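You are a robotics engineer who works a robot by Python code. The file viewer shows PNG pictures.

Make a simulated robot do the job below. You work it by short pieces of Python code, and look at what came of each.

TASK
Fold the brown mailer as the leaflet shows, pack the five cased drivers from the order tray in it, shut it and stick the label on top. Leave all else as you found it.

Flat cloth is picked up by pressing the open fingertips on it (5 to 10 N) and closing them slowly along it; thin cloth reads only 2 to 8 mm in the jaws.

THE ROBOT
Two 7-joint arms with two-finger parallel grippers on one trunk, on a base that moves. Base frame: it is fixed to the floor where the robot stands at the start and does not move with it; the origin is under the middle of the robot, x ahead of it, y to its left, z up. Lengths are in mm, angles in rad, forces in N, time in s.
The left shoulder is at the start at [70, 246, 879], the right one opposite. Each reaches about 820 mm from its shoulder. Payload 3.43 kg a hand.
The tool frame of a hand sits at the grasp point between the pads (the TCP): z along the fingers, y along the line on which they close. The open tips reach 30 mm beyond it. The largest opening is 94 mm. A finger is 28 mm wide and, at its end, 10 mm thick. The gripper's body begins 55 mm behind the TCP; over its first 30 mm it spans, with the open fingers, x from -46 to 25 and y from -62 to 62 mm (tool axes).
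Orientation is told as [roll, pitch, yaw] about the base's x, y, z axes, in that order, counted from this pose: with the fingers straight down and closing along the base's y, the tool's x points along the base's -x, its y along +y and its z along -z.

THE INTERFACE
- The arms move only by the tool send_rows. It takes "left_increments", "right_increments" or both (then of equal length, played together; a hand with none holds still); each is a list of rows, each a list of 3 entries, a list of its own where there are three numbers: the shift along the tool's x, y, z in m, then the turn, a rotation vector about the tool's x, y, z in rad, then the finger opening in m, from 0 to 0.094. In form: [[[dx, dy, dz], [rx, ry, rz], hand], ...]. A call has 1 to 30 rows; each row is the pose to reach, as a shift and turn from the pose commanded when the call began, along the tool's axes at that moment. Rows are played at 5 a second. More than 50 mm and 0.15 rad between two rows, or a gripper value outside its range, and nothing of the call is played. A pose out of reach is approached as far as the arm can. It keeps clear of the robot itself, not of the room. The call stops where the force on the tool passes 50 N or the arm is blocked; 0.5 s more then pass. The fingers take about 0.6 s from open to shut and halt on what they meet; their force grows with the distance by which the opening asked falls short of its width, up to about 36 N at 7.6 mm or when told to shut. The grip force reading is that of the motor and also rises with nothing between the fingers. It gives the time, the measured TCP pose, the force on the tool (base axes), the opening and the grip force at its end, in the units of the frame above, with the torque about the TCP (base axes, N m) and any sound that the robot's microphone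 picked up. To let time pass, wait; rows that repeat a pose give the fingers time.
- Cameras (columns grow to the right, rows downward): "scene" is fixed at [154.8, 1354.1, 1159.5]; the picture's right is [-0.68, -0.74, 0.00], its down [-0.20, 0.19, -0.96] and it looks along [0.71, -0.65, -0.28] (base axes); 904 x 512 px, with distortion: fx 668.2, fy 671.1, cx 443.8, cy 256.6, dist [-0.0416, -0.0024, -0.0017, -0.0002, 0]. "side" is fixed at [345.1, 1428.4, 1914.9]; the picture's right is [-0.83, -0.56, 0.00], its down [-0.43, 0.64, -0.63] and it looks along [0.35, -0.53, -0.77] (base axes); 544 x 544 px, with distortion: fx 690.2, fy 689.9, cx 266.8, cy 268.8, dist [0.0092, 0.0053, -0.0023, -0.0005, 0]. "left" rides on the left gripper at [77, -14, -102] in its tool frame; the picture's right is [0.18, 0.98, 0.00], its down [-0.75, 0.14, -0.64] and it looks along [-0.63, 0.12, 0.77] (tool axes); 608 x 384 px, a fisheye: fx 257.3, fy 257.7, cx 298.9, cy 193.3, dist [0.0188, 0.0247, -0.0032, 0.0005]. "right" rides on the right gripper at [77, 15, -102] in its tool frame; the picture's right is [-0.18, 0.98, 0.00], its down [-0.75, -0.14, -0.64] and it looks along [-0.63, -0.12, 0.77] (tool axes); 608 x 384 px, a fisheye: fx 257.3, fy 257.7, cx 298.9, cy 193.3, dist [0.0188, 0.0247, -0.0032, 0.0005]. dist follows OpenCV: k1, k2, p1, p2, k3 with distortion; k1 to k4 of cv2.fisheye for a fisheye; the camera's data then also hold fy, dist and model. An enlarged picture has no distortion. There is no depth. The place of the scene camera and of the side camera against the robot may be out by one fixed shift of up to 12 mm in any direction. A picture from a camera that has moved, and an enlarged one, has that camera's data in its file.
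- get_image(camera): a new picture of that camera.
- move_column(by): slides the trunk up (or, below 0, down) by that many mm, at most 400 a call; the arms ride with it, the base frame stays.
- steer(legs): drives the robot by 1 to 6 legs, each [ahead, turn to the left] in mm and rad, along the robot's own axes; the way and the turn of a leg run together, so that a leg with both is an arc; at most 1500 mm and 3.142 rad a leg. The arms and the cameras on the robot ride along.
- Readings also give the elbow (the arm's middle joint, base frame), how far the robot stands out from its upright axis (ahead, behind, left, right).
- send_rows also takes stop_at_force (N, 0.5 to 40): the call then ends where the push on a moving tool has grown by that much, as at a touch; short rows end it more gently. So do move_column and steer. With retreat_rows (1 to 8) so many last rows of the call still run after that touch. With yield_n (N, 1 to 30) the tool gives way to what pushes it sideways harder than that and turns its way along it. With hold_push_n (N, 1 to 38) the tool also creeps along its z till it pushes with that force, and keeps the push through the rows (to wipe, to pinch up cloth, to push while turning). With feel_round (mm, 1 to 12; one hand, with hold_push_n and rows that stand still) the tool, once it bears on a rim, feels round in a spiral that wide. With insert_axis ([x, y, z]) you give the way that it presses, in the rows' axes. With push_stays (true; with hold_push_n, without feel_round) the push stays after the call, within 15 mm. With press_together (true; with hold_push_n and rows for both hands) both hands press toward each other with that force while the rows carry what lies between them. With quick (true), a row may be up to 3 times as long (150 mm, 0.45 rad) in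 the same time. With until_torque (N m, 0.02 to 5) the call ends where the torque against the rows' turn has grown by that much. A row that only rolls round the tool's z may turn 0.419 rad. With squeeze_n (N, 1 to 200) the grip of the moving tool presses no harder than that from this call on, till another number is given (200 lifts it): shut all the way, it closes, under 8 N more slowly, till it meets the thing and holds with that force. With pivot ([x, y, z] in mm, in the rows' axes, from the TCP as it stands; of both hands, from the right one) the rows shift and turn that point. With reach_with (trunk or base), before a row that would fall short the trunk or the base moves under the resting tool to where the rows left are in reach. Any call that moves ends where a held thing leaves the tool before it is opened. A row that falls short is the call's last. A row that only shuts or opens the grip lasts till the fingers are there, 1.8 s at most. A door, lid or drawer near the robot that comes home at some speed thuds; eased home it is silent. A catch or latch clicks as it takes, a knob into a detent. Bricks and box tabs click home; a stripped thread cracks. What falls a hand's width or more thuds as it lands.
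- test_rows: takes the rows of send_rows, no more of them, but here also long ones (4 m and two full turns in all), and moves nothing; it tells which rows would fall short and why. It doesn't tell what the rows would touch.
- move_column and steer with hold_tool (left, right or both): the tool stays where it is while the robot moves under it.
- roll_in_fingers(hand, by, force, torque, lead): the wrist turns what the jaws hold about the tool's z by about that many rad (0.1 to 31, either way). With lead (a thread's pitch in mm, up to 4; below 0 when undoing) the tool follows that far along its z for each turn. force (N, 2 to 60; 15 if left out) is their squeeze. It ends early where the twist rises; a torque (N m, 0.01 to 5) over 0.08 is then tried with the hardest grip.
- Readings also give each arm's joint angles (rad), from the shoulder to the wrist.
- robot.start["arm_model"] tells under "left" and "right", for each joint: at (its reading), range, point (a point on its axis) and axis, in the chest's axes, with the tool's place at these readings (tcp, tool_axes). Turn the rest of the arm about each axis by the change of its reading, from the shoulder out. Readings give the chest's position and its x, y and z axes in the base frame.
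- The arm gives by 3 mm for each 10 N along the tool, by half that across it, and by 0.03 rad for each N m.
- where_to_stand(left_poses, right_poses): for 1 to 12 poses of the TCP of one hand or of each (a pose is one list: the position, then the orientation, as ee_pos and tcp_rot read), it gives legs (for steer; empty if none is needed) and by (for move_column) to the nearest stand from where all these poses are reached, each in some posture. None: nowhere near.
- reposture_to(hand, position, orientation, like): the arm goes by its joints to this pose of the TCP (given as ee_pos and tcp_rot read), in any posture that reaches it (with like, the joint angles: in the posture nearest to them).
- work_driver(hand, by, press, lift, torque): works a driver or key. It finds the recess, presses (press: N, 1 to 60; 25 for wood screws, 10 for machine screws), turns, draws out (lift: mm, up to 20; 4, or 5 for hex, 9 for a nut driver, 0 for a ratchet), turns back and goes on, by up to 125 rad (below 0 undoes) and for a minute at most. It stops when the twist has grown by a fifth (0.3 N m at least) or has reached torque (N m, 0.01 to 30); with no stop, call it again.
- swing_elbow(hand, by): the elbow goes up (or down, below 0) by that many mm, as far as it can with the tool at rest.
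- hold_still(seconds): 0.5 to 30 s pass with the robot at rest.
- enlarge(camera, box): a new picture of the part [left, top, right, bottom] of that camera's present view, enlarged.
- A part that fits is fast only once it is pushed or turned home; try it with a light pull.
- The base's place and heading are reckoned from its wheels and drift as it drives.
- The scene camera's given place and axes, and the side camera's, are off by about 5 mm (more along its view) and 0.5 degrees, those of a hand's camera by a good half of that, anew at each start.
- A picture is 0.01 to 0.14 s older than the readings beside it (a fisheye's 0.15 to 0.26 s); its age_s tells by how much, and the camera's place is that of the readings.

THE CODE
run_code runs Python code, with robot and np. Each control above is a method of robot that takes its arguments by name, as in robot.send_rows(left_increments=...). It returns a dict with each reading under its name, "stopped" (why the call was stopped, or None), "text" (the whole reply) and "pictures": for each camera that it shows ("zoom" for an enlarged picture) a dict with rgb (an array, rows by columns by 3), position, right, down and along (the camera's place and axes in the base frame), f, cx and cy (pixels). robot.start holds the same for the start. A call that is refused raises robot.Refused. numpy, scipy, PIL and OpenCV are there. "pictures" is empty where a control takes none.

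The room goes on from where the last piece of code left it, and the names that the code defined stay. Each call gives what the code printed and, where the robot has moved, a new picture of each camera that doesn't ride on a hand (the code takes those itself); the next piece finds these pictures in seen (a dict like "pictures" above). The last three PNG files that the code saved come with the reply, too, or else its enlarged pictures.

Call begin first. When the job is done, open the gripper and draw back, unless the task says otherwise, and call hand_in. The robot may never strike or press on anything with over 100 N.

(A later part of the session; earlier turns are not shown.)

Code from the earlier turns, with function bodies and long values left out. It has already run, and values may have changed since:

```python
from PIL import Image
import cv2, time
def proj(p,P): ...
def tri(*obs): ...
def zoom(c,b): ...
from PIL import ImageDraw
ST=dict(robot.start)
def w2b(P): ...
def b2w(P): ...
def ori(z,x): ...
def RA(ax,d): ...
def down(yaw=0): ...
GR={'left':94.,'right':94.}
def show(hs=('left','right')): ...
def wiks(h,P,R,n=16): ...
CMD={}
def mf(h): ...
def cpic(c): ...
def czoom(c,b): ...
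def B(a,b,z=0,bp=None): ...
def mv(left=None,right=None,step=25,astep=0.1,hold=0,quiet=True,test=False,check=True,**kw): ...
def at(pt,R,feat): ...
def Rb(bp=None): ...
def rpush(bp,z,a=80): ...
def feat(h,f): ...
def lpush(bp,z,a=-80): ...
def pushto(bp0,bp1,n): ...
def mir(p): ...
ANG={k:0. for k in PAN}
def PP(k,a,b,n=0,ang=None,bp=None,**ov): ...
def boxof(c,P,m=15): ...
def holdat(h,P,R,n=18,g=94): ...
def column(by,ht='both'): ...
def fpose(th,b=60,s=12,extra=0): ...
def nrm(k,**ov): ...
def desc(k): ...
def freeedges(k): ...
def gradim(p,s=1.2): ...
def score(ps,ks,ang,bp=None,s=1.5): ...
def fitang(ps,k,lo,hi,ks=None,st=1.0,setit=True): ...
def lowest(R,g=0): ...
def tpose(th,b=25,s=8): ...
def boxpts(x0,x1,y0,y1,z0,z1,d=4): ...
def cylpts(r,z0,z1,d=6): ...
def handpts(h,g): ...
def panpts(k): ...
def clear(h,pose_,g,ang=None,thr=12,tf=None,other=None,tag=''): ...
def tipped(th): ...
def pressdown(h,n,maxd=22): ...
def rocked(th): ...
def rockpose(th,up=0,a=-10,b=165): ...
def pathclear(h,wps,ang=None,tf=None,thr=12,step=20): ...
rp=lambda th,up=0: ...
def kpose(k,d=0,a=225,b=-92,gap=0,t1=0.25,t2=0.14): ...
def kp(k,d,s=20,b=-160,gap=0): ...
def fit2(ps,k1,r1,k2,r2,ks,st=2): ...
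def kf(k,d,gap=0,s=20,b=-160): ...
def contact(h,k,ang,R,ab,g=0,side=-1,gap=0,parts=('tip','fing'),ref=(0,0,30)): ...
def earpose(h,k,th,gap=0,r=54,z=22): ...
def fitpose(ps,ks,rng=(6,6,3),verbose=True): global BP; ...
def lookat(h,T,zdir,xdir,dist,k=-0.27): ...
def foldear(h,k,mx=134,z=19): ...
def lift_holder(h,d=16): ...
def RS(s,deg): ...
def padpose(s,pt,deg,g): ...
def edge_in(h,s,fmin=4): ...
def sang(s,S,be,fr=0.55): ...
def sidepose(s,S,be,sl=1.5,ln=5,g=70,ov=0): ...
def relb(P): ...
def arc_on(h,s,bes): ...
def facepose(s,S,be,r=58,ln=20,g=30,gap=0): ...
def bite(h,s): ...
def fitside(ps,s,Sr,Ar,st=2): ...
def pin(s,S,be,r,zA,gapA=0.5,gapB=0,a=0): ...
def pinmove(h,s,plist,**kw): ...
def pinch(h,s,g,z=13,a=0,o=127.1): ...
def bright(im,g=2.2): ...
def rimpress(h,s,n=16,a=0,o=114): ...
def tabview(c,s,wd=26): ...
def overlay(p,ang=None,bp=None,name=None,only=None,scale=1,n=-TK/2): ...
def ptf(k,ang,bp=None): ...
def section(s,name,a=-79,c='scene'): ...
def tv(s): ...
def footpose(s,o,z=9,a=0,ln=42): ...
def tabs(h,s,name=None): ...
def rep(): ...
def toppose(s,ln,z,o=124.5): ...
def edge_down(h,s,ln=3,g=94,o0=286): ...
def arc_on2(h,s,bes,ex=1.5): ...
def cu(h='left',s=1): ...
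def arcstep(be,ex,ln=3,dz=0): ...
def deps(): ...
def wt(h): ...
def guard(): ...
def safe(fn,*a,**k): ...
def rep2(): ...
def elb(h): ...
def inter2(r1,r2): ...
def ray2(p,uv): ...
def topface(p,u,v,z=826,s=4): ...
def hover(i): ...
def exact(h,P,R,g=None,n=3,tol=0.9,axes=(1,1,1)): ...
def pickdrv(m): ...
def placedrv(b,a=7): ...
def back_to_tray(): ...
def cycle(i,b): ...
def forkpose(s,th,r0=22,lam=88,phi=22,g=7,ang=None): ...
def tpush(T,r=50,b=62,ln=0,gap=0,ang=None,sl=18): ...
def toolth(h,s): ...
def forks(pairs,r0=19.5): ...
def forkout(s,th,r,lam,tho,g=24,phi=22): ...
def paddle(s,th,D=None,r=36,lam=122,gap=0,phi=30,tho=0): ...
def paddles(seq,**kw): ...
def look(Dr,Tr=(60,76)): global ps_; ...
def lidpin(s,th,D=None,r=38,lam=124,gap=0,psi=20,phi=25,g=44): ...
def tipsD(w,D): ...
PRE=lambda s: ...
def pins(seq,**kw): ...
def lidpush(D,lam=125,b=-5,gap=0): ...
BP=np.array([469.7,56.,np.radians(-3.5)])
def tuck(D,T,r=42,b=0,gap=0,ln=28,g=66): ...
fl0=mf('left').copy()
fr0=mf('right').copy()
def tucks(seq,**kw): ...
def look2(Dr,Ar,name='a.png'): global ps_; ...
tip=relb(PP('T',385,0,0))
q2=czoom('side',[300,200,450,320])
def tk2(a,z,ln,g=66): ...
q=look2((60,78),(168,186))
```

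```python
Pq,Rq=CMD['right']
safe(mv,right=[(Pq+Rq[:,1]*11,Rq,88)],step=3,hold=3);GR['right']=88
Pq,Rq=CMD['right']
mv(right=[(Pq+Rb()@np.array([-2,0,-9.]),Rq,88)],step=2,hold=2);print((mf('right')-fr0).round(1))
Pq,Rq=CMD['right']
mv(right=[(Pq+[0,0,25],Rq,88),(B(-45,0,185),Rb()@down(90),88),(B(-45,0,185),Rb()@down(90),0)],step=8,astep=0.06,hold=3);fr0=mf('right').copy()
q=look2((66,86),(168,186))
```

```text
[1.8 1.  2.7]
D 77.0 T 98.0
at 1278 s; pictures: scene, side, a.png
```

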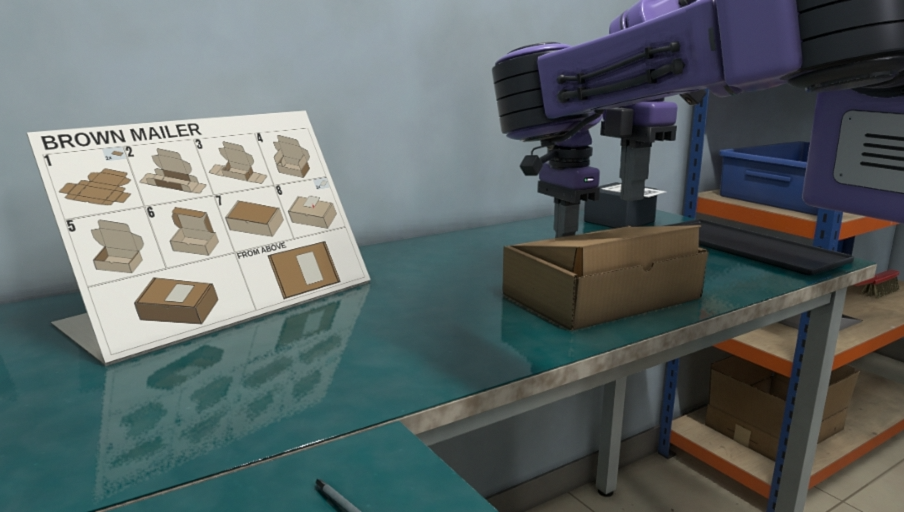

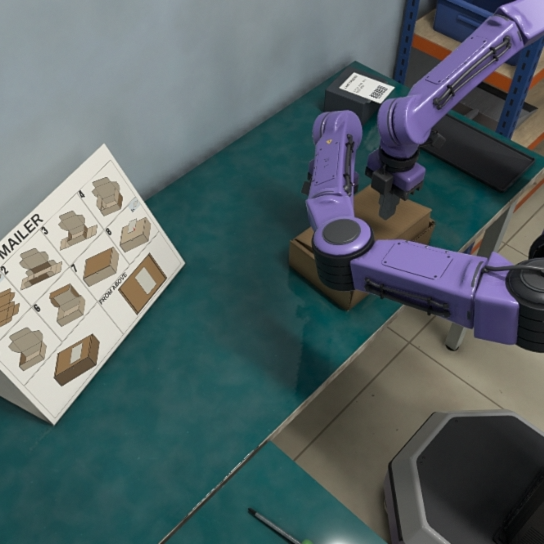

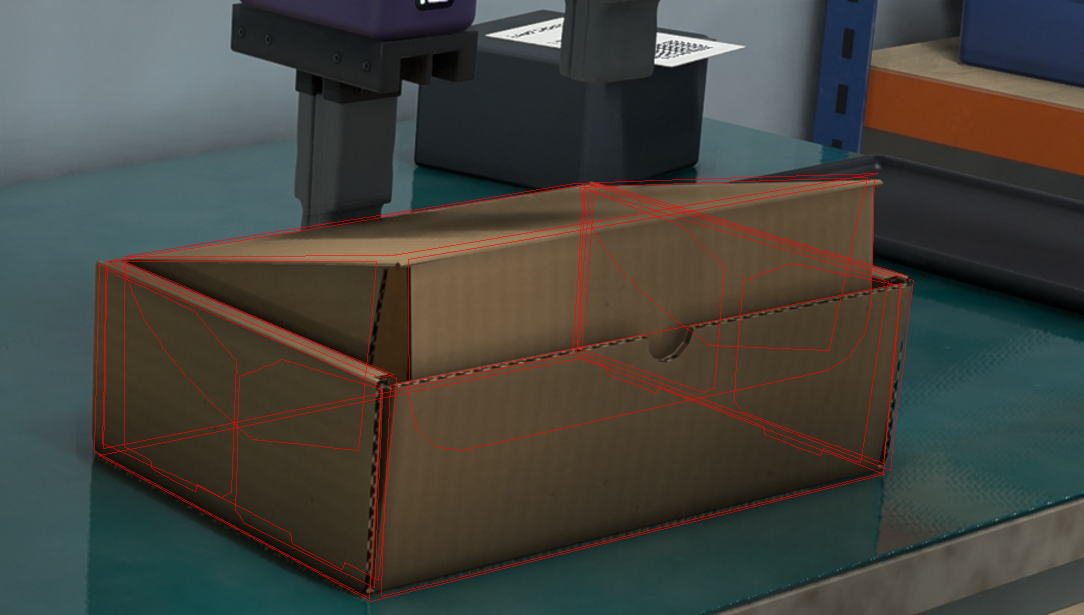

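```python
mv(right=[lidpush(77,140,0,gap=4)],step=8,hold=3);fr0=mf('right').copy()
for D_ in(80,83,86,88,90,91,92,93,94):
    mv(right=[lidpush(D_,140,0)],step=2.5,hold=2);F_=mf('right')-fr0;print(D_,relb(feat('right',[0,0,30])).round(1),F_.round(1))
    if F_[2]>9:break
Image.fromarray(zoom('scene',[495,205,720,335])['rgb']).save('a.png')
```

```text
80 [-45.4   0.4 104.8] [0.6 0.8 2.1]
83 [-48.3   1.3  95.1] [0.8 1.4 2.2]
86 [-48.1   0.8  87.9] [0.3 1.5 1.7]
88 [-50.    1.7  83.4] [-1.1  0.5  1.8]
90 [-49.9  -0.1  79.2] [-1.3  0.5  1.5]
91 [-49.3   0.6  77.6] [-1.   0.1  1.9]
92 [-50.1   1.6  74.5] [-1.3  0.8  2.1]
93 [-49.6   0.4  72.6] [-0.9  0.6  1.6]
94 [-49.3   0.   71. ] [-0.2 -0.3  2.8]
at 1288 s; pictures: scene, side, a.png
```

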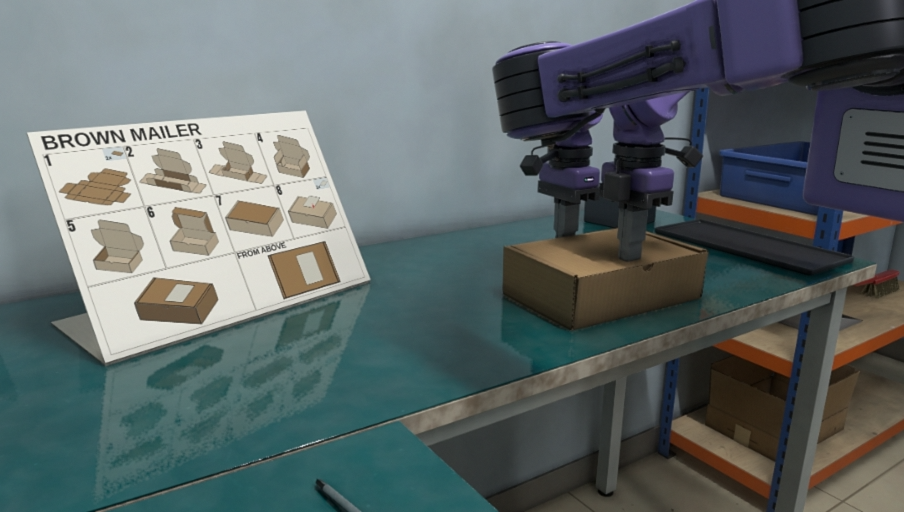

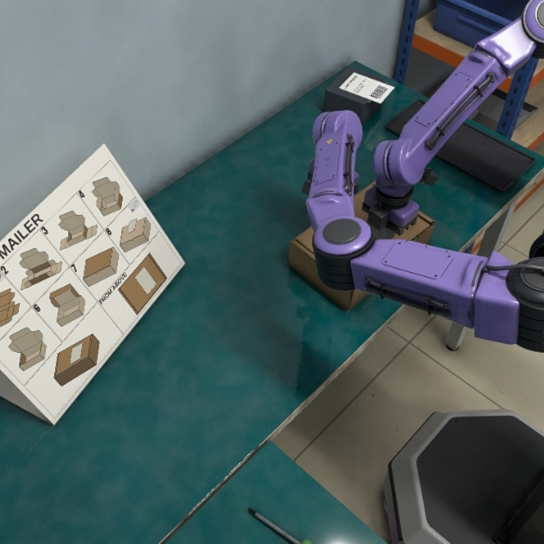

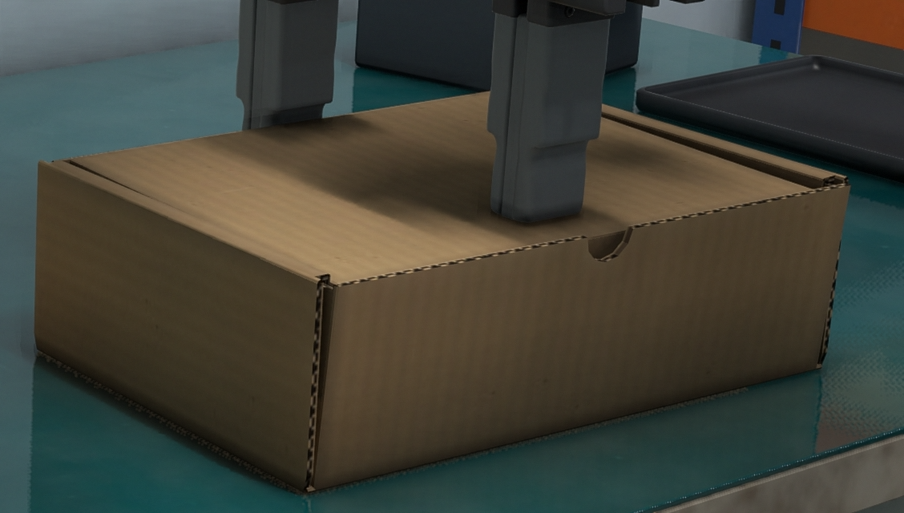

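```python
mv(right=[lidpush(88,140,0),lidpush(84,140,0)],step=3,hold=2)
mv(right=[(B(-50,-20,170),Rb()@down(90),0),(B(-50,-170,210),Rb()@down(90),40)],left=[(B(104,0,130),Rb()@down(-90),0),(B(100,120,230),Rb()@down(-90),0)],step=14,hold=2)
mv(left=[(np.array([500.,300,1050]),down(-45),40),(np.array([430.,320,1040]),down(0),60)],step=22,hold=3)
ANG.update(D=93,T=88,DL=90,DR=90)
ps_=[cpic('left'),cpic('right'),cpic('scene'),cpic('side')]
q=czoom('scene',[495,215,720,335]);q2=czoom('side',[280,180,445,320])
fitpose(ps_+[q,q2],['F','base','SR','SL','ML','MR']);fitang([q,q2]+ps_[:2],'F',84,95,st=0.5);fitang([q,q2]+ps_[:2],'D',86,97,st=0.5)
Image.fromarray(q['rgb']).save('a.png');Image.fromarray(q2['rgb']).resize((900,int(900*q2['rgb'].shape[0]/q2['rgb'].shape[1]))).save('b.png');Image.fromarray(bright(ps_[1]['rgb'],1.2)).resize((1216,768)).save('c.png')
```

```text
pose [472.5  52.8  -3.8] 991.8
F = 88.5 score 136.9 median 104.1
D = 95.5 score 180.9 median 148.4
at 1299 s; pictures: scene, side, a.png, b.png, c.png
```

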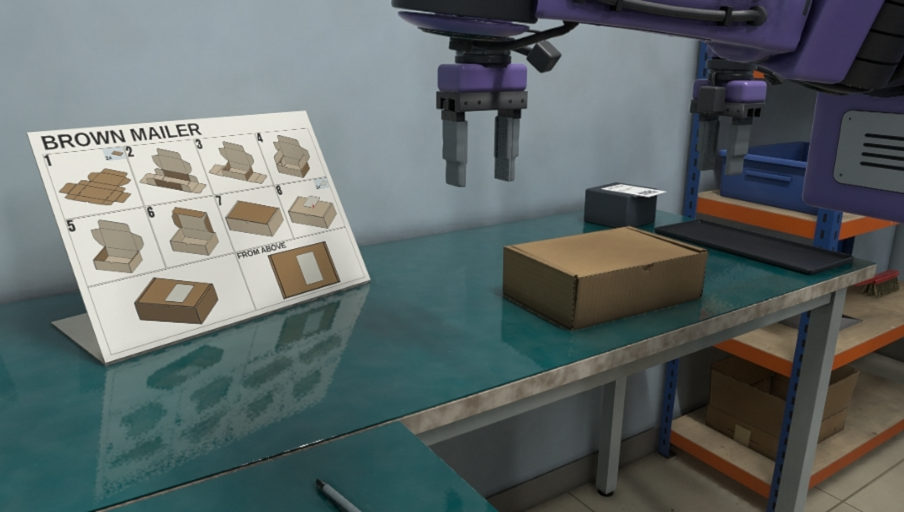

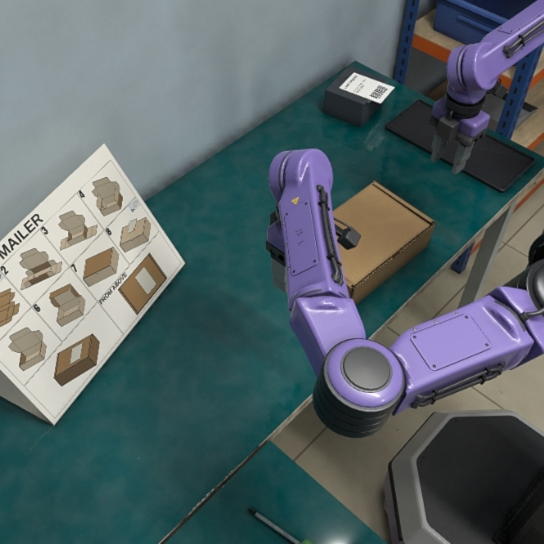

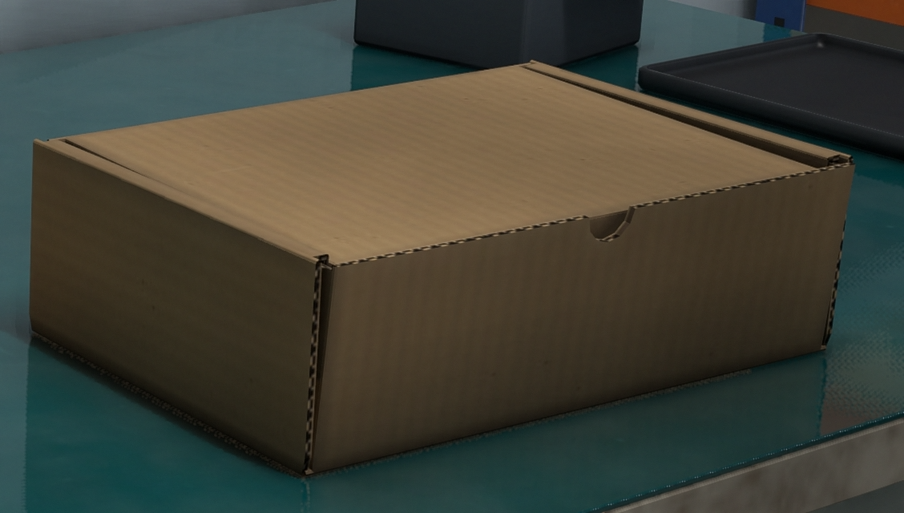

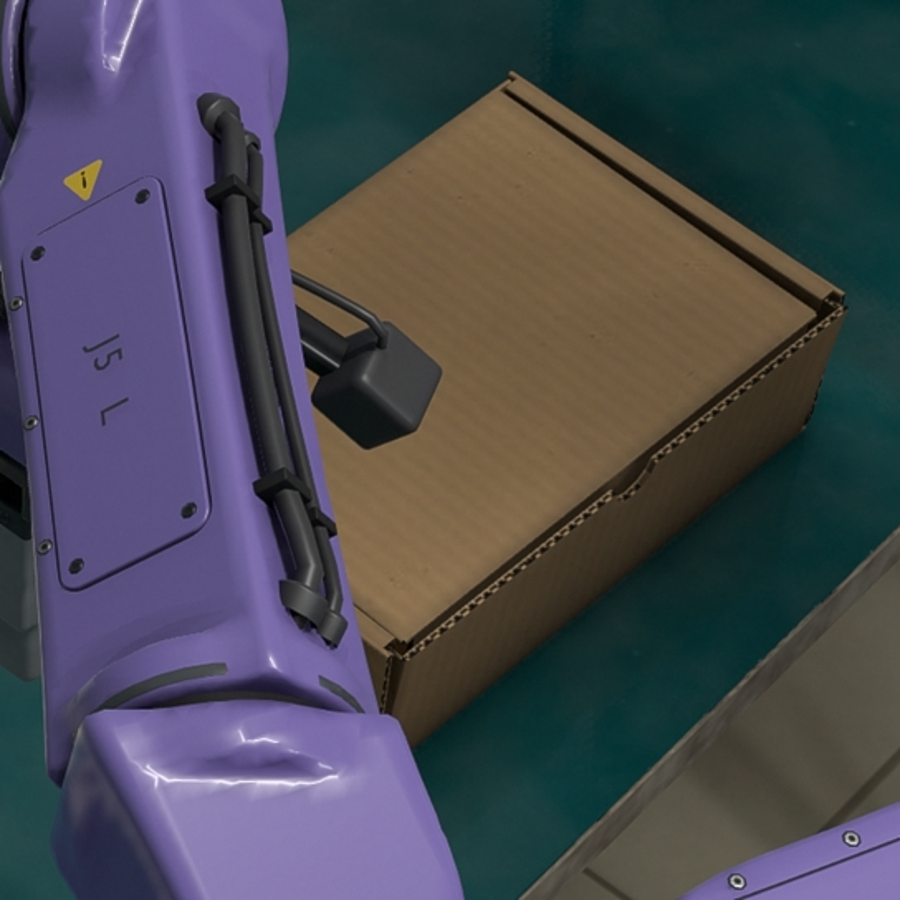

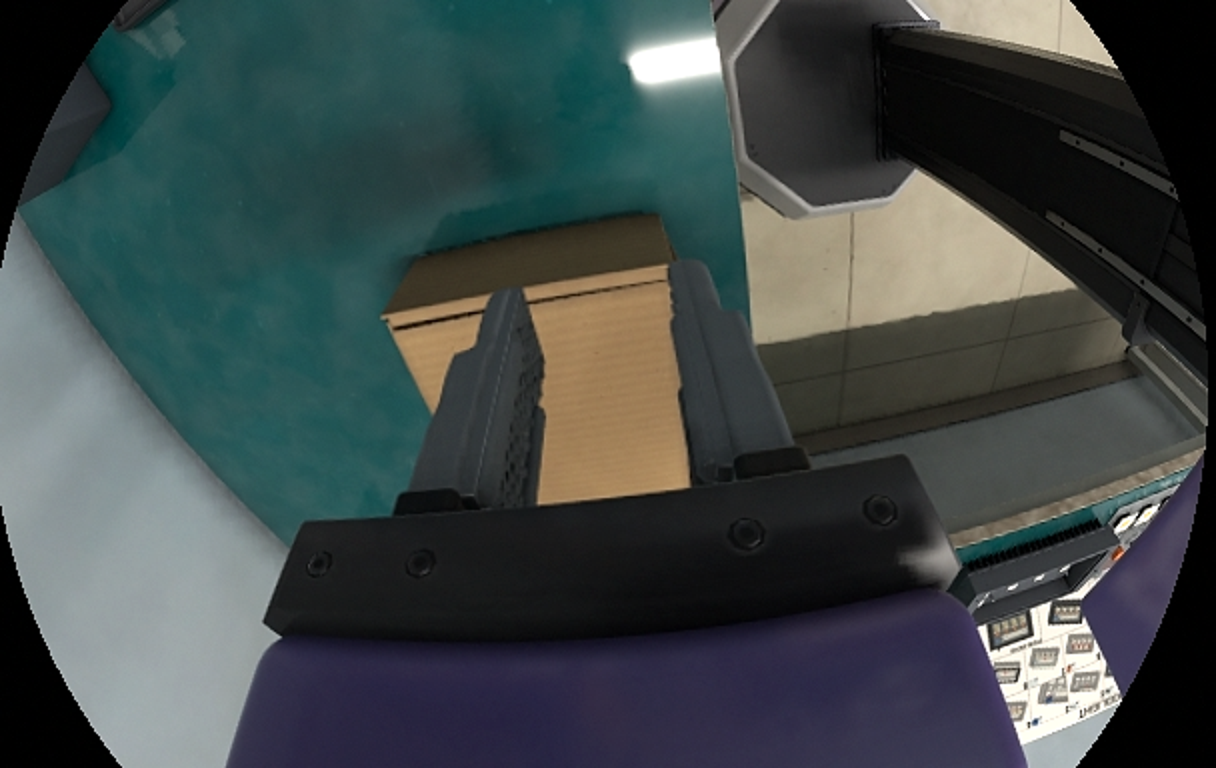

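```python
qa=czoom('scene',[578,168,678,238]);qb=czoom('side',[315,55,405,130])
Image.fromarray(bright(qa['rgb'],1.4)).save('a.png');Image.fromarray(qb['rgb']).resize((900,int(900*qb['rgb'].shape[0]/qb['rgb'].shape[1]))).save('b.png')
print(qa['rgb'].shape,qb['rgb'].shape)
Image.fromarray(zoom('scene',[225,170,370,305])['rgb']).save('c.png')
```

```text
(513, 904, 3) (544, 544, 3)
at 1299 s; pictures: a.png, b.png, c.png
```

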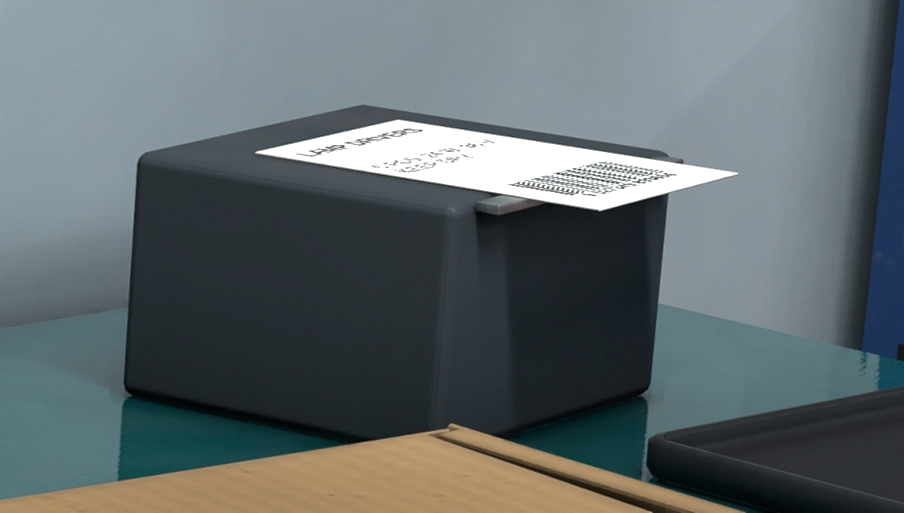

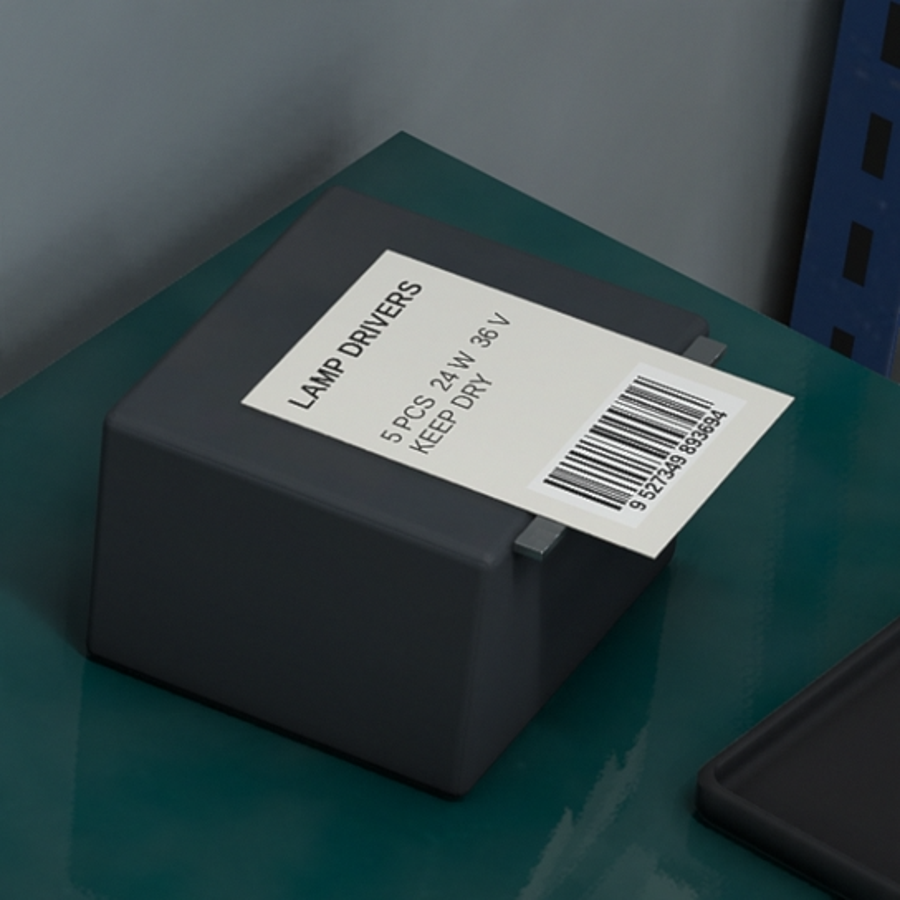

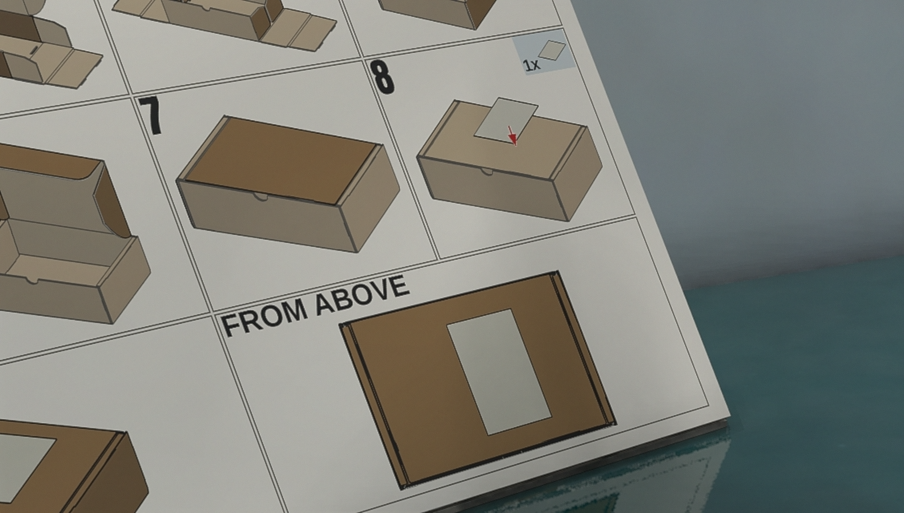

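```python
z_=zoom('scene',[255,236,355,304])['rgb'];Image.fromarray(z_).save('a.png');print(z_.shape)
ca=[(255,152),(398,120),(738,173),(601,210)];cb=[(240,402),(387,250),(795,398),(655,557)];kb=544/900
LC=[]
for (u1,v1),(u2,v2) in zip(ca,cb):
    X,e=tri((qa,u1,v1),(qb,u2*kb,v2*kb));LC.append(b2w(X));print(b2w(X).round(1),e)
LC=np.array(LC);print([np.linalg.norm(LC[i]-LC[(i+1)%4]).round(1) for i in range(4)],np.degrees(np.arctan2(*(LC[0]-LC[3]+LC[1]-LC[2])[1::-1])))
for (u1,v1),(u2,v2) in(((498,206),(541,551)),((684,161),(726,344)),((450,209),(490,556)),((128,392),(90,652))):
    X,e=tri((qa,u1,v1),(qb,u2*kb,v2*kb));print(b2w(X).round(1),e)
```

```text
(513, 904, 3)
[ 812.7 -281.9  876. ] [0.1, 0.1]
[ 826.2 -356.3  875.8] [0.0, 0.0]
[ 714.2 -376.5  876.1] [0.1, 0.1]
[ 701.  -303.   875.8] [0.1, 0.1]
[np.float64(75.6), np.float64(113.8), np.float64(74.6), np.float64(113.7)] 10.479102653619329
[ 723.2 -286.8  874.9] [0.2, 0.2]
[ 741.3 -385.3  874.1] [0.1, 0.1]
[ 732.1 -277.9  873.6] [0.6, 0.6]
[ 834.8 -258.3  801.5] [0.1, 0.1]
at 1299 s; pictures: a.png
```

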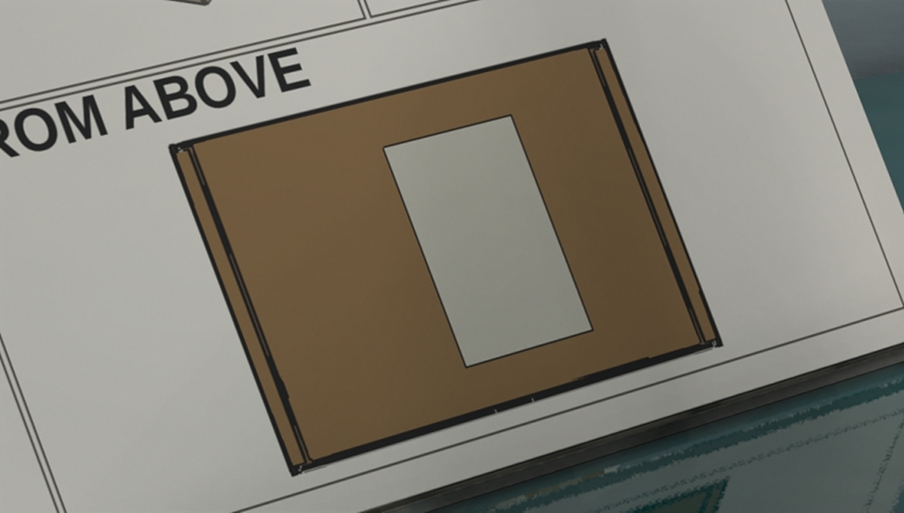

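```python
src=np.float32([[170,146],[605,40],[721,345],[293,475]]);dst=np.float32([[83,126.5],[83,-126.5],[-83,-126.5],[-83,126.5]])
H_=cv2.getPerspectiveTransform(src,dst)
L_=cv2.perspectiveTransform(np.float32([[[384,147],[512,115],[593,330],[466,367],[496,411],[533,400]]]),H_)[0];print(L_.round(1),L_[:4].mean(0))
Image.fromarray(zoom('scene',[122,262,232,332])['rgb']).save('a.png');Image.fromarray(zoom('scene',[282,174,342,234])['rgb']).save('b.png')
```

```text
[[ 57.5  17.3]
 [ 57.3 -58.2]
 [-57.3 -58. ]
 [-57.1  17.8]
 [-81.9  10.7]
 [-82.  -11.1]] [  0.101 -20.285]
at 1299 s; pictures: a.png, b.png
```

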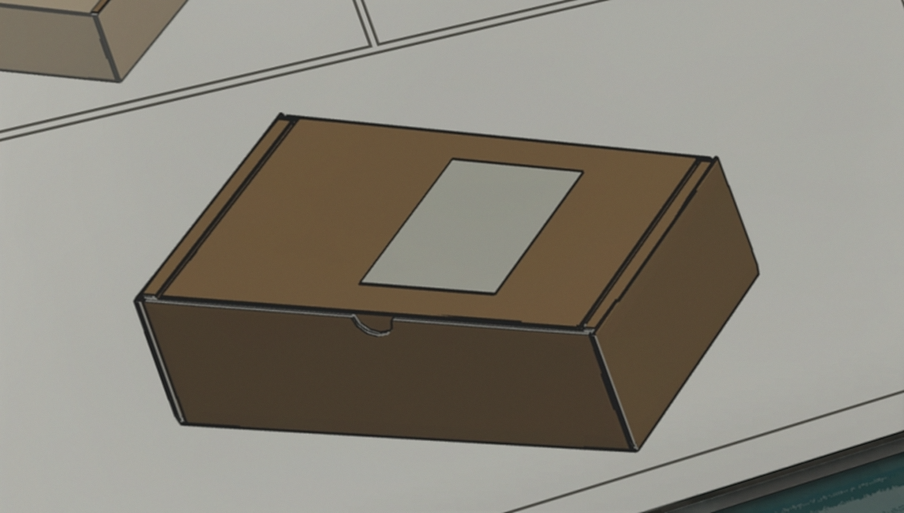

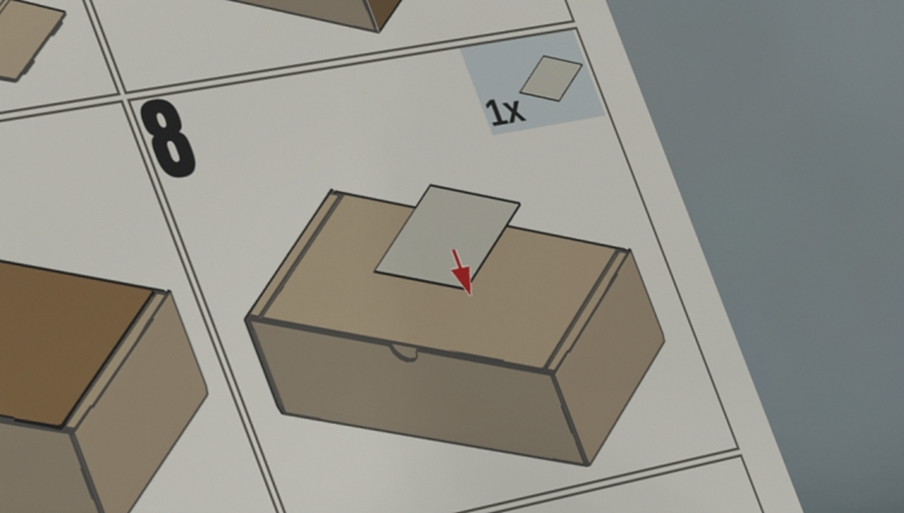

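```python
LF=(LC[2]+LC[3])/2;LYAW=10.5;print(LF)
def flat(yaw,pitch,sx):
    y_,p_=np.radians(yaw),np.radians(pitch);z=np.array([np.cos(y_)*np.cos(p_),np.sin(y_)*np.cos(p_),-np.sin(p_)])
    return ori(z,sx*np.array([-np.sin(y_),np.cos(y_),0]))
def labpose(d,dz=0,pitch=2,sx=-1,g=24):
    R=flat(LYAW,pitch,sx);e=np.array([np.cos(np.radians(LYAW)),np.sin(np.radians(LYAW)),0])
    return (at(LF+e*d+[0,0,dz],R,[0,0,30]),R,g)
byaw=np.degrees(BP[2])
for sx in(-1,1):
    print('sx',sx);w_=labpose(17,sx=sx);wiks('right',w_[0],w_[1])
    R_=flat(byaw,10,sx);P_=at(B(-40,-20,90),R_,[0,0,30]);print(' place');wiks('right',P_,R_)
show();print(ST['robot x, y, heading'],[ (k,ST[k]) for k in ST if 'stand' in k or 'chest' in k or 'trunk' in k])
```

```text
[ 707.584 -339.772  875.941]
sx -1
    [ 1.37  0.79  0.89  1.21 -1.35  0.93 -2.01] 1.0 [ 281. -437. 1123.]
    [ 1.06  0.88  1.42  1.21 -1.53  0.71 -2.05] 0.96 [ 247. -452. 1081.]
    [ 1.64  0.29 -0.01  1.21 -0.91  1.36 -1.75] 0.7 [ 348. -331. 1175.]
    [ 1.48  0.71  0.67  1.21  2.43 -1.03  1.72] 0.43 [ 297. -422. 1141.]
    [ 0.65 -0.33 -2.1   1.21  0.66  1.07 -0.51] 0.07 [ 253. -177.  970.]
 place
    [ 0.08  0.16  1.93  1.89 -1.69  1.61  2.42] 0.56 [ 102. -264.  897.]
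    [ 0.12  0.17  1.9   1.89  2.46 -1.65  0.27] 0.41 [ 113. -268.  898.]
sx 1
    [ 1.09  0.88  1.37  1.21 -1.51  0.73  1.1 ] 1.17 [ 250. -451. 1085.]
    [ 1.39  0.78  0.86  1.21 -1.34  0.95  1.14] 1.17 [ 283. -435. 1126.]
    [ 1.2   0.86  1.19  1.21  2.11 -0.81 -1.62] 0.75 [ 261. -448. 1100.]
 place
    [ 0.64  0.23  1.47  1.89 -1.56  2.19 -0.75] 0.63 [ 239. -284.  952.]
    [ 0.03  0.14  1.97  1.89 -1.71  1.55 -0.71] 0.54 [  89. -259.  895.]
    [ 0.25  0.21  1.79  1.89  2.61 -1.8  -2.76] 0.24 [ 147. -278.  907.]
    [ 1.6  -0.28  0.77  1.89 -1.71 -2.54 -1.15] 0.12 [ 343. -148. 1171.]
    [ 1.68 -0.37  0.72  1.89 -0.39  2.43  0.15] 0.04 [ 334. -125. 1193.]
L P [ 429.3  317.3 1039.1] z [ 0.  0. -1.] x [-1.   -0.01 -0.  ] F [-0.6 -0.3 -0.9] T [-0.01  0.02  0.05] w 60.3 q [ 1.93  1.34  1.32  2.09 -0.81 -1.97  1.39]
R P [ 410.  -112.9 1015. ] z [ 0.  0. -1.] x [-0.06 -1.   -0.  ] F [-0.2 -0.  -0.2] T [-0.02 -0.01  0.02] w 39.9 q [ 2.23  0.63  0.96  2.09 -0.79 -1.38  0.1 ]
[249.7, 557.2, -0.166] [('trunk travel left (down, up)', [-766.0, 74.0]), ('stands out', [481.0, 272.0, 591.0, 473.0]), ('chest position', [250.0, 557.3, 1185.5]), ('chest axes', [[0.9861, -0.1664, -0.0003], [0.1664, 0.9861, 0.0], [0.0003, -0.0001, 1.0]])]
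at 1299 s; pictures: none, as the robot has not moved
```

```python
def labpose(d,dz=0,pitch=2,sx=1,g=24):
    R=flat(LYAW,pitch,sx);e=np.array([np.cos(np.radians(LYAW)),np.sin(np.radians(LYAW)),0])
    return (at(LF+e*d+[0,0,dz],R,[0,0,30]),R,g)
def layp(z=90,pitch=10,a=-40,b=-20,g=0):
    R=flat(np.degrees(BP[2]),pitch,1);return (at(B(a,b,z),R,[0,0,30]),R,g)
print(flat(10,45,1).round(2),down(-90).round(2))
W1=[(np.array([470.,-260,1020]),down(45),24),(np.array([520.,-330,1010]),down(0),24),(np.array([560.,-350,1000]),RA([0,1,0],-20)@down(-45),24),(np.array([590.,-355,980]),flat(10,50,1),24),labpose(-55,60,15),labpose(-45,0)]
W2=[labpose(17),labpose(-40,30),(np.array([560.,-300,970]),flat(8,8,1),0),(np.array([470.,-130,960]),flat(2,10,1),0),layp(140),layp(90)]
mv(right=W1+W2[:2],test=True);mv(right=W1+W2,test=True)
pathclear('right',W1+W2,thr=20)
```

```text
[[-0.17  0.7   0.7 ]
 [ 0.98  0.12  0.12]
 [ 0.    0.71 -0.71]] [[-0.  1.  0.]
 [ 1.  0.  0.]
 [ 0.  0. -1.]]
every row is in reach
every row is in reach
 seg 5 body-table 17
 seg 6 body-table 17
 seg 11 tip-F 16, tip-D 14, fing-F 9, fing-D 18, fing-T 19
pathclear done
at 1299 s; pictures: scene, side
```

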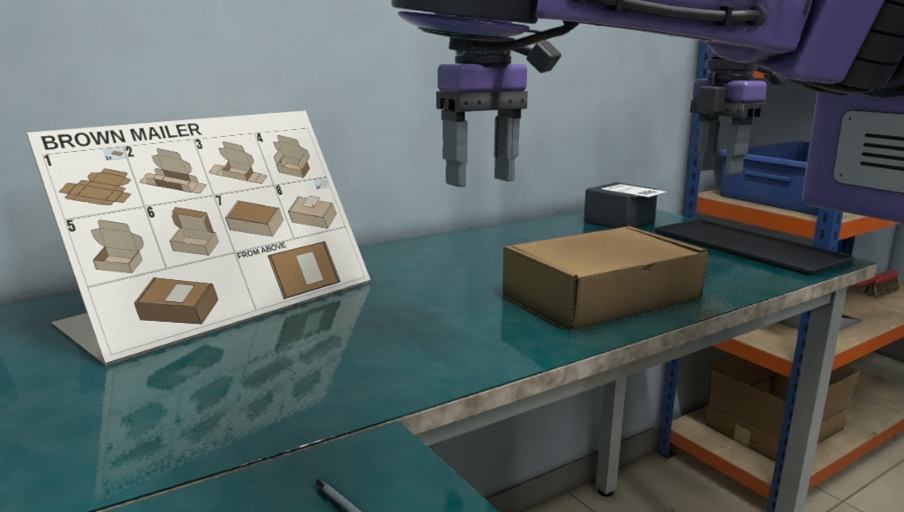

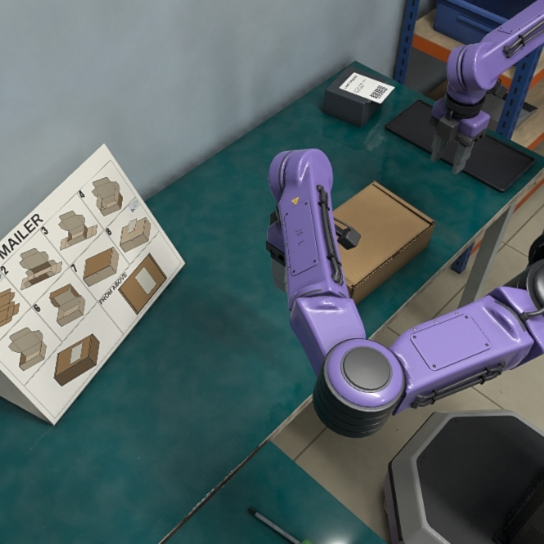

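```python
mv(right=W1[:5]+[labpose(-40,25,3)],step=20,astep=0.1,hold=3);print(elb('right'));show()
p=cpic('right');I_=Image.fromarray(bright(p['rgb'],1.3)).resize((1216,768));d_=ImageDraw.Draw(I_)
uv=proj(p,w2b(LC))*2+0.5;d_.line([tuple(x_) for x_ in uv]+[tuple(uv[0])],fill=(255,0,0));I_.save('a.png')
Image.fromarray(bright(zoom('scene',[620,120,860,280])['rgb'],1.4)).save('b.png')
```

```text
[ 322. -390. 1222.]
L P [ 429.2  317.5 1039.3] z [ 0.  0. -1.] x [-1. -0. -0.] F [ 0.3 -0.5  0. ] T [-0.01  0.01 -0.02] w 60.3 q [ 1.92  1.34  1.32  2.08 -0.81 -1.97  1.39]
R P [ 638.9 -351.5  904.2] z [ 0.98  0.18 -0.05] x [-0.18  0.98 -0.  ] F [0.1 0.1 0.2] T [0.03 0.02 0.  ] w 24.2 q [ 1.83  0.53  0.09  1.54 -1.1   1.4   1.17]
at 1309 s; pictures: scene, side, a.png, b.png
```

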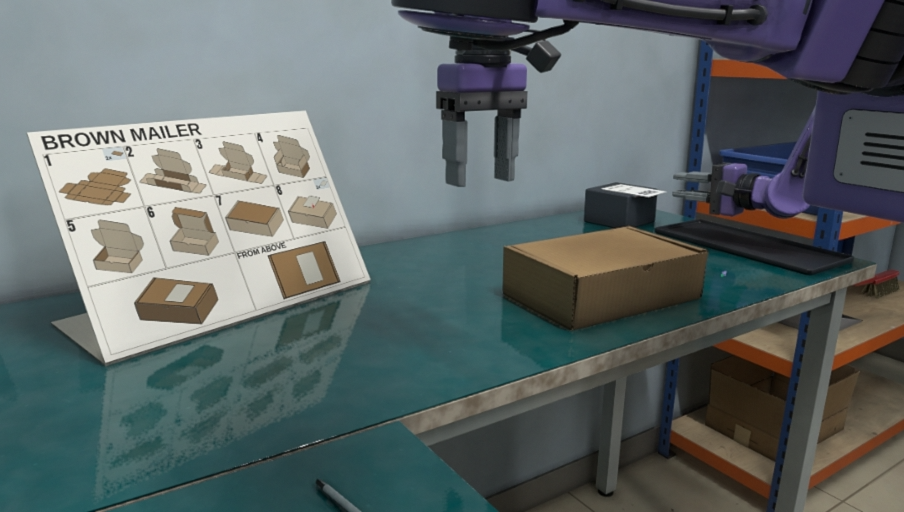

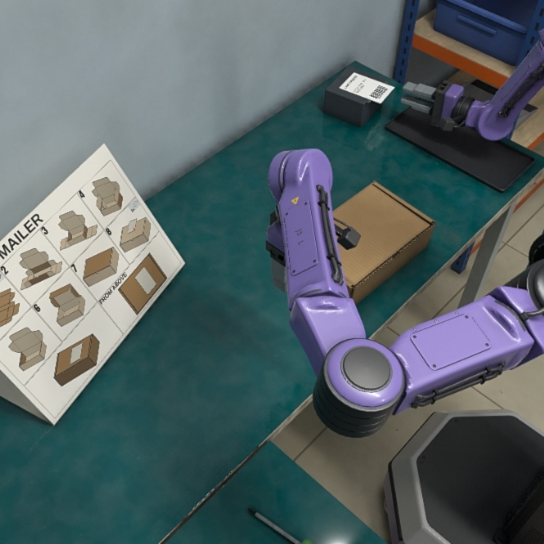

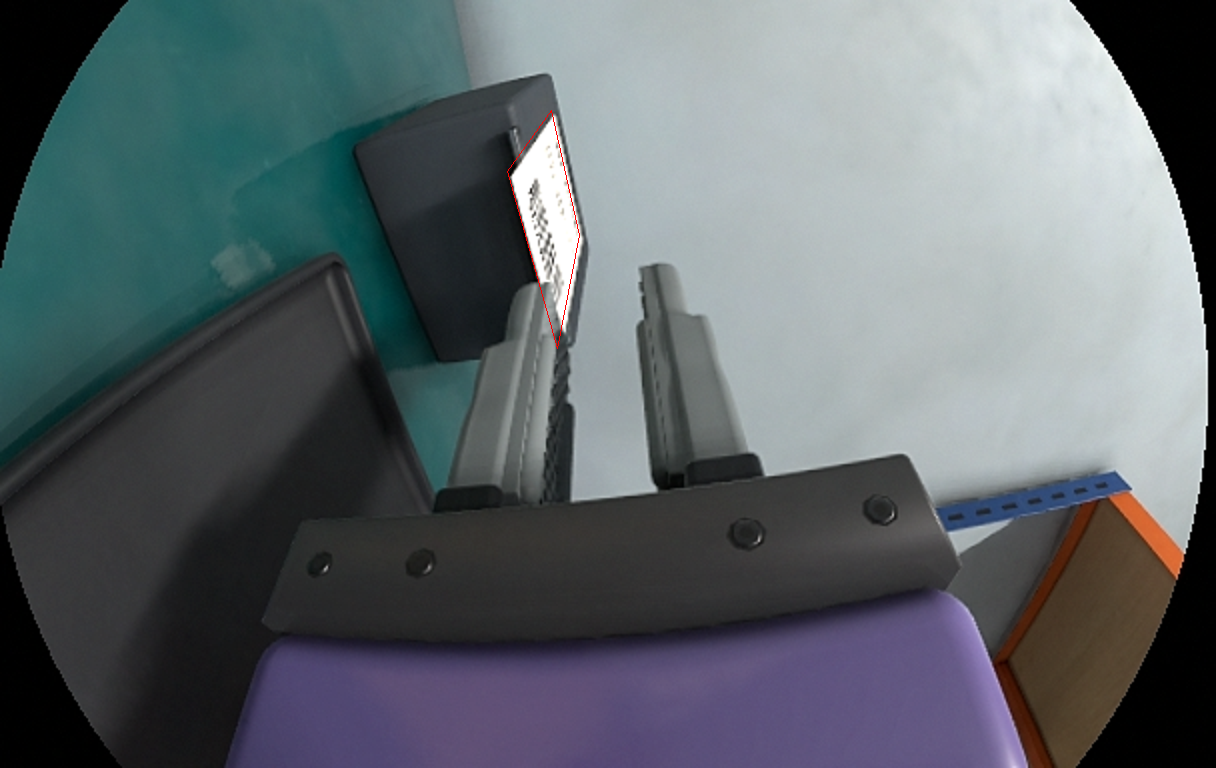

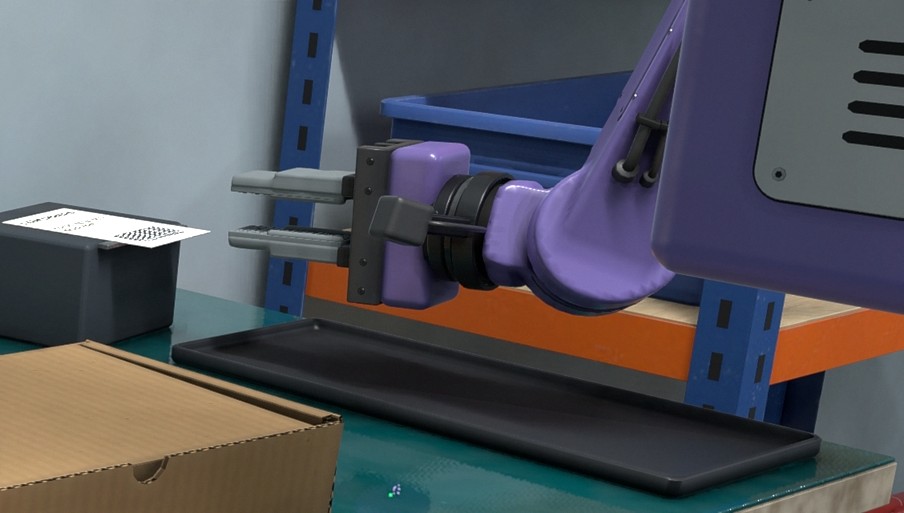

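```python
r=mv(right=[labpose(-25,0.5,1.5)],step=5,hold=2,stop_at_force=4);print(r['stopped'])
w_=labpose(-8,0.5,1.5);off=exact('right',w_[0],w_[1],24);print(off.round(1),(feat('right',[0,0,30])-LF).round(1))
w_=labpose(17,0.5,1.5)
r=mv(right=[(w_[0]+off,w_[1],24)],step=4,hold=2,stop_at_force=3);print(r['stopped'],(feat('right',[0,0,30])-LF).round(1))
p=cpic('right');uv=proj(p,w2b(feat('right',[0,0,25])))[0]
Image.fromarray(zoom('right',[uv[0]-70,uv[1]-90,uv[0]+70,uv[1]+70])['rgb']).save('a.png')
Image.fromarray(bright(zoom('scene',[600,165,720,240])['rgb'],1.3)).save('b.png')
```

```text
None
[ 1.6 -0.2 -2.3] [-6.5 -1.5  1. ]
None [18.6  3.4 -0.8]
at 1317 s; pictures: scene, side, a.png, b.png
```

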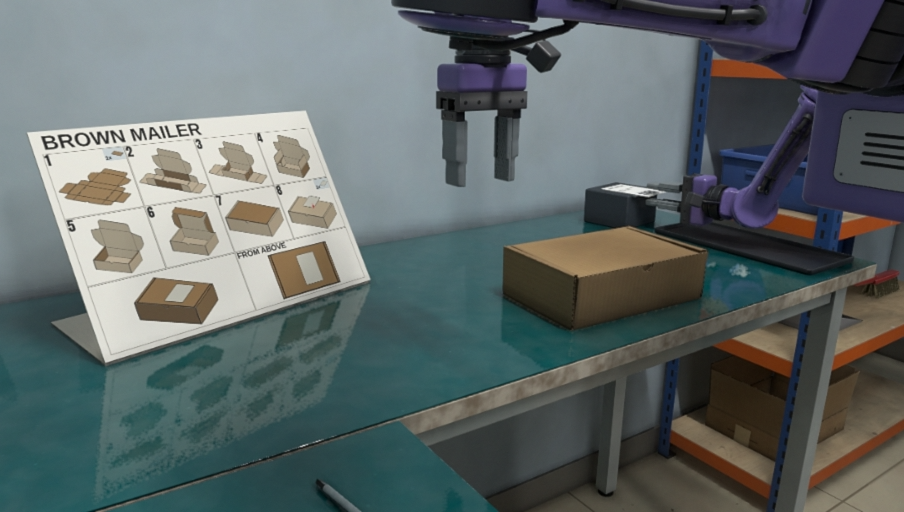

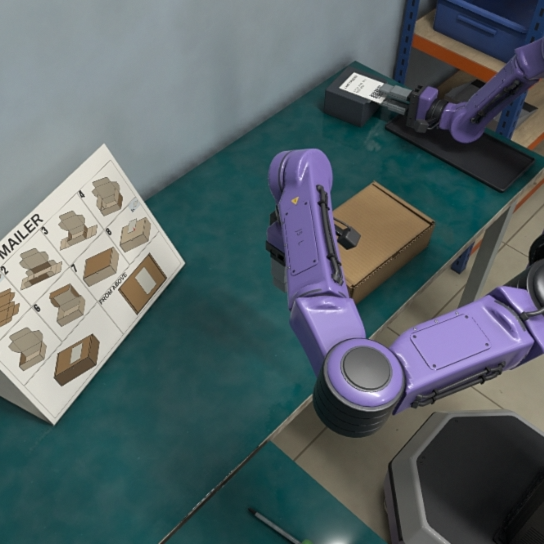

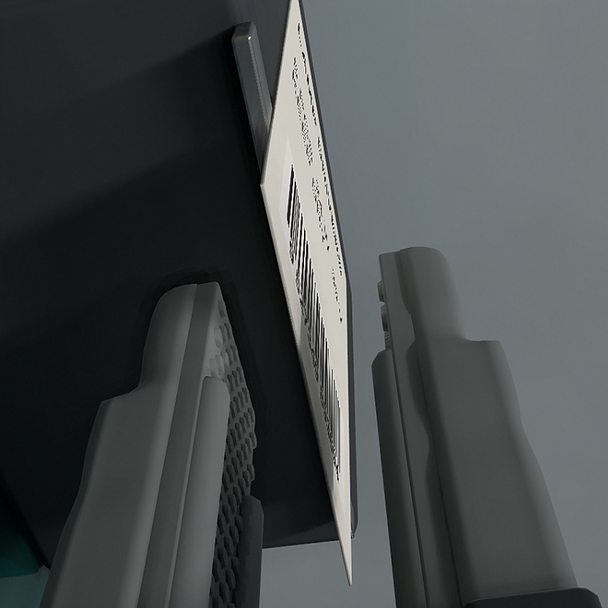

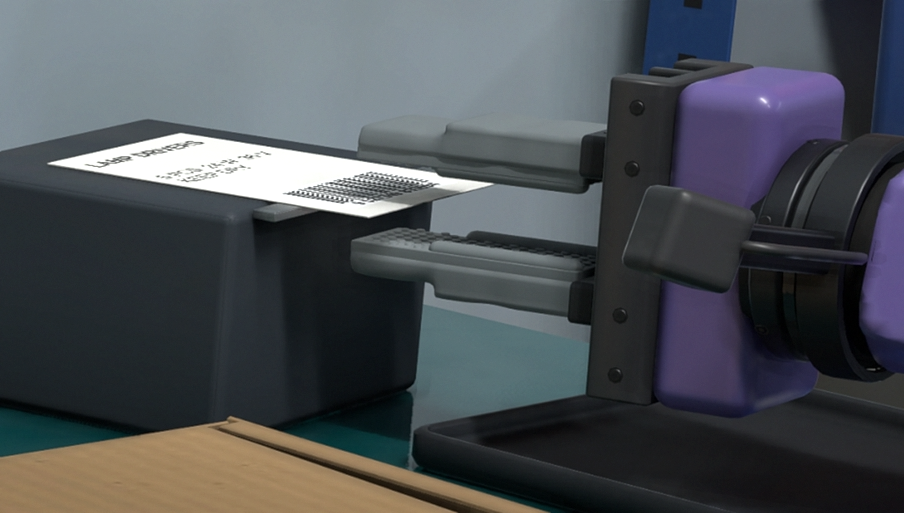

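```python
Pq,Rq=CMD['right']
mv(right=[(Pq+[0,0,1.5],Rq,10)],hold=3);fr0=mf('right').copy();print((feat('right',[0,0,30])-LF).round(1))
mv(right=[(*CMD['right'],0)],hold=5);print(ST['right_width'],ST['right_grasp_force'],(mf('right')-fr0).round(1))
i1=bright(zoom('scene',[595,165,715,240])['rgb'],1.3)
Pq,Rq=CMD['right']
r=mv(right=[(Pq-Rq[:,2]*6+[0,0,2],Rq,0)],step=1.5,hold=2,stop_at_force=8);print(r['stopped'],ST['right_width'],(mf('right')-fr0).round(1),wt('right').round(2))
i2=bright(zoom('scene',[595,165,715,240])['rgb'],1.3)
Image.fromarray(np.vstack([i1,i2])).save('a.png')
```

```text
[17.9  2.5  1.8]
0.0 33.4 [ 0.1 -0.1 -0. ]
None 0.0 [-0.3 -0.8  0. ] [-0.02  0.03  0.01]
at 1321 s; pictures: scene, side, a.png
```

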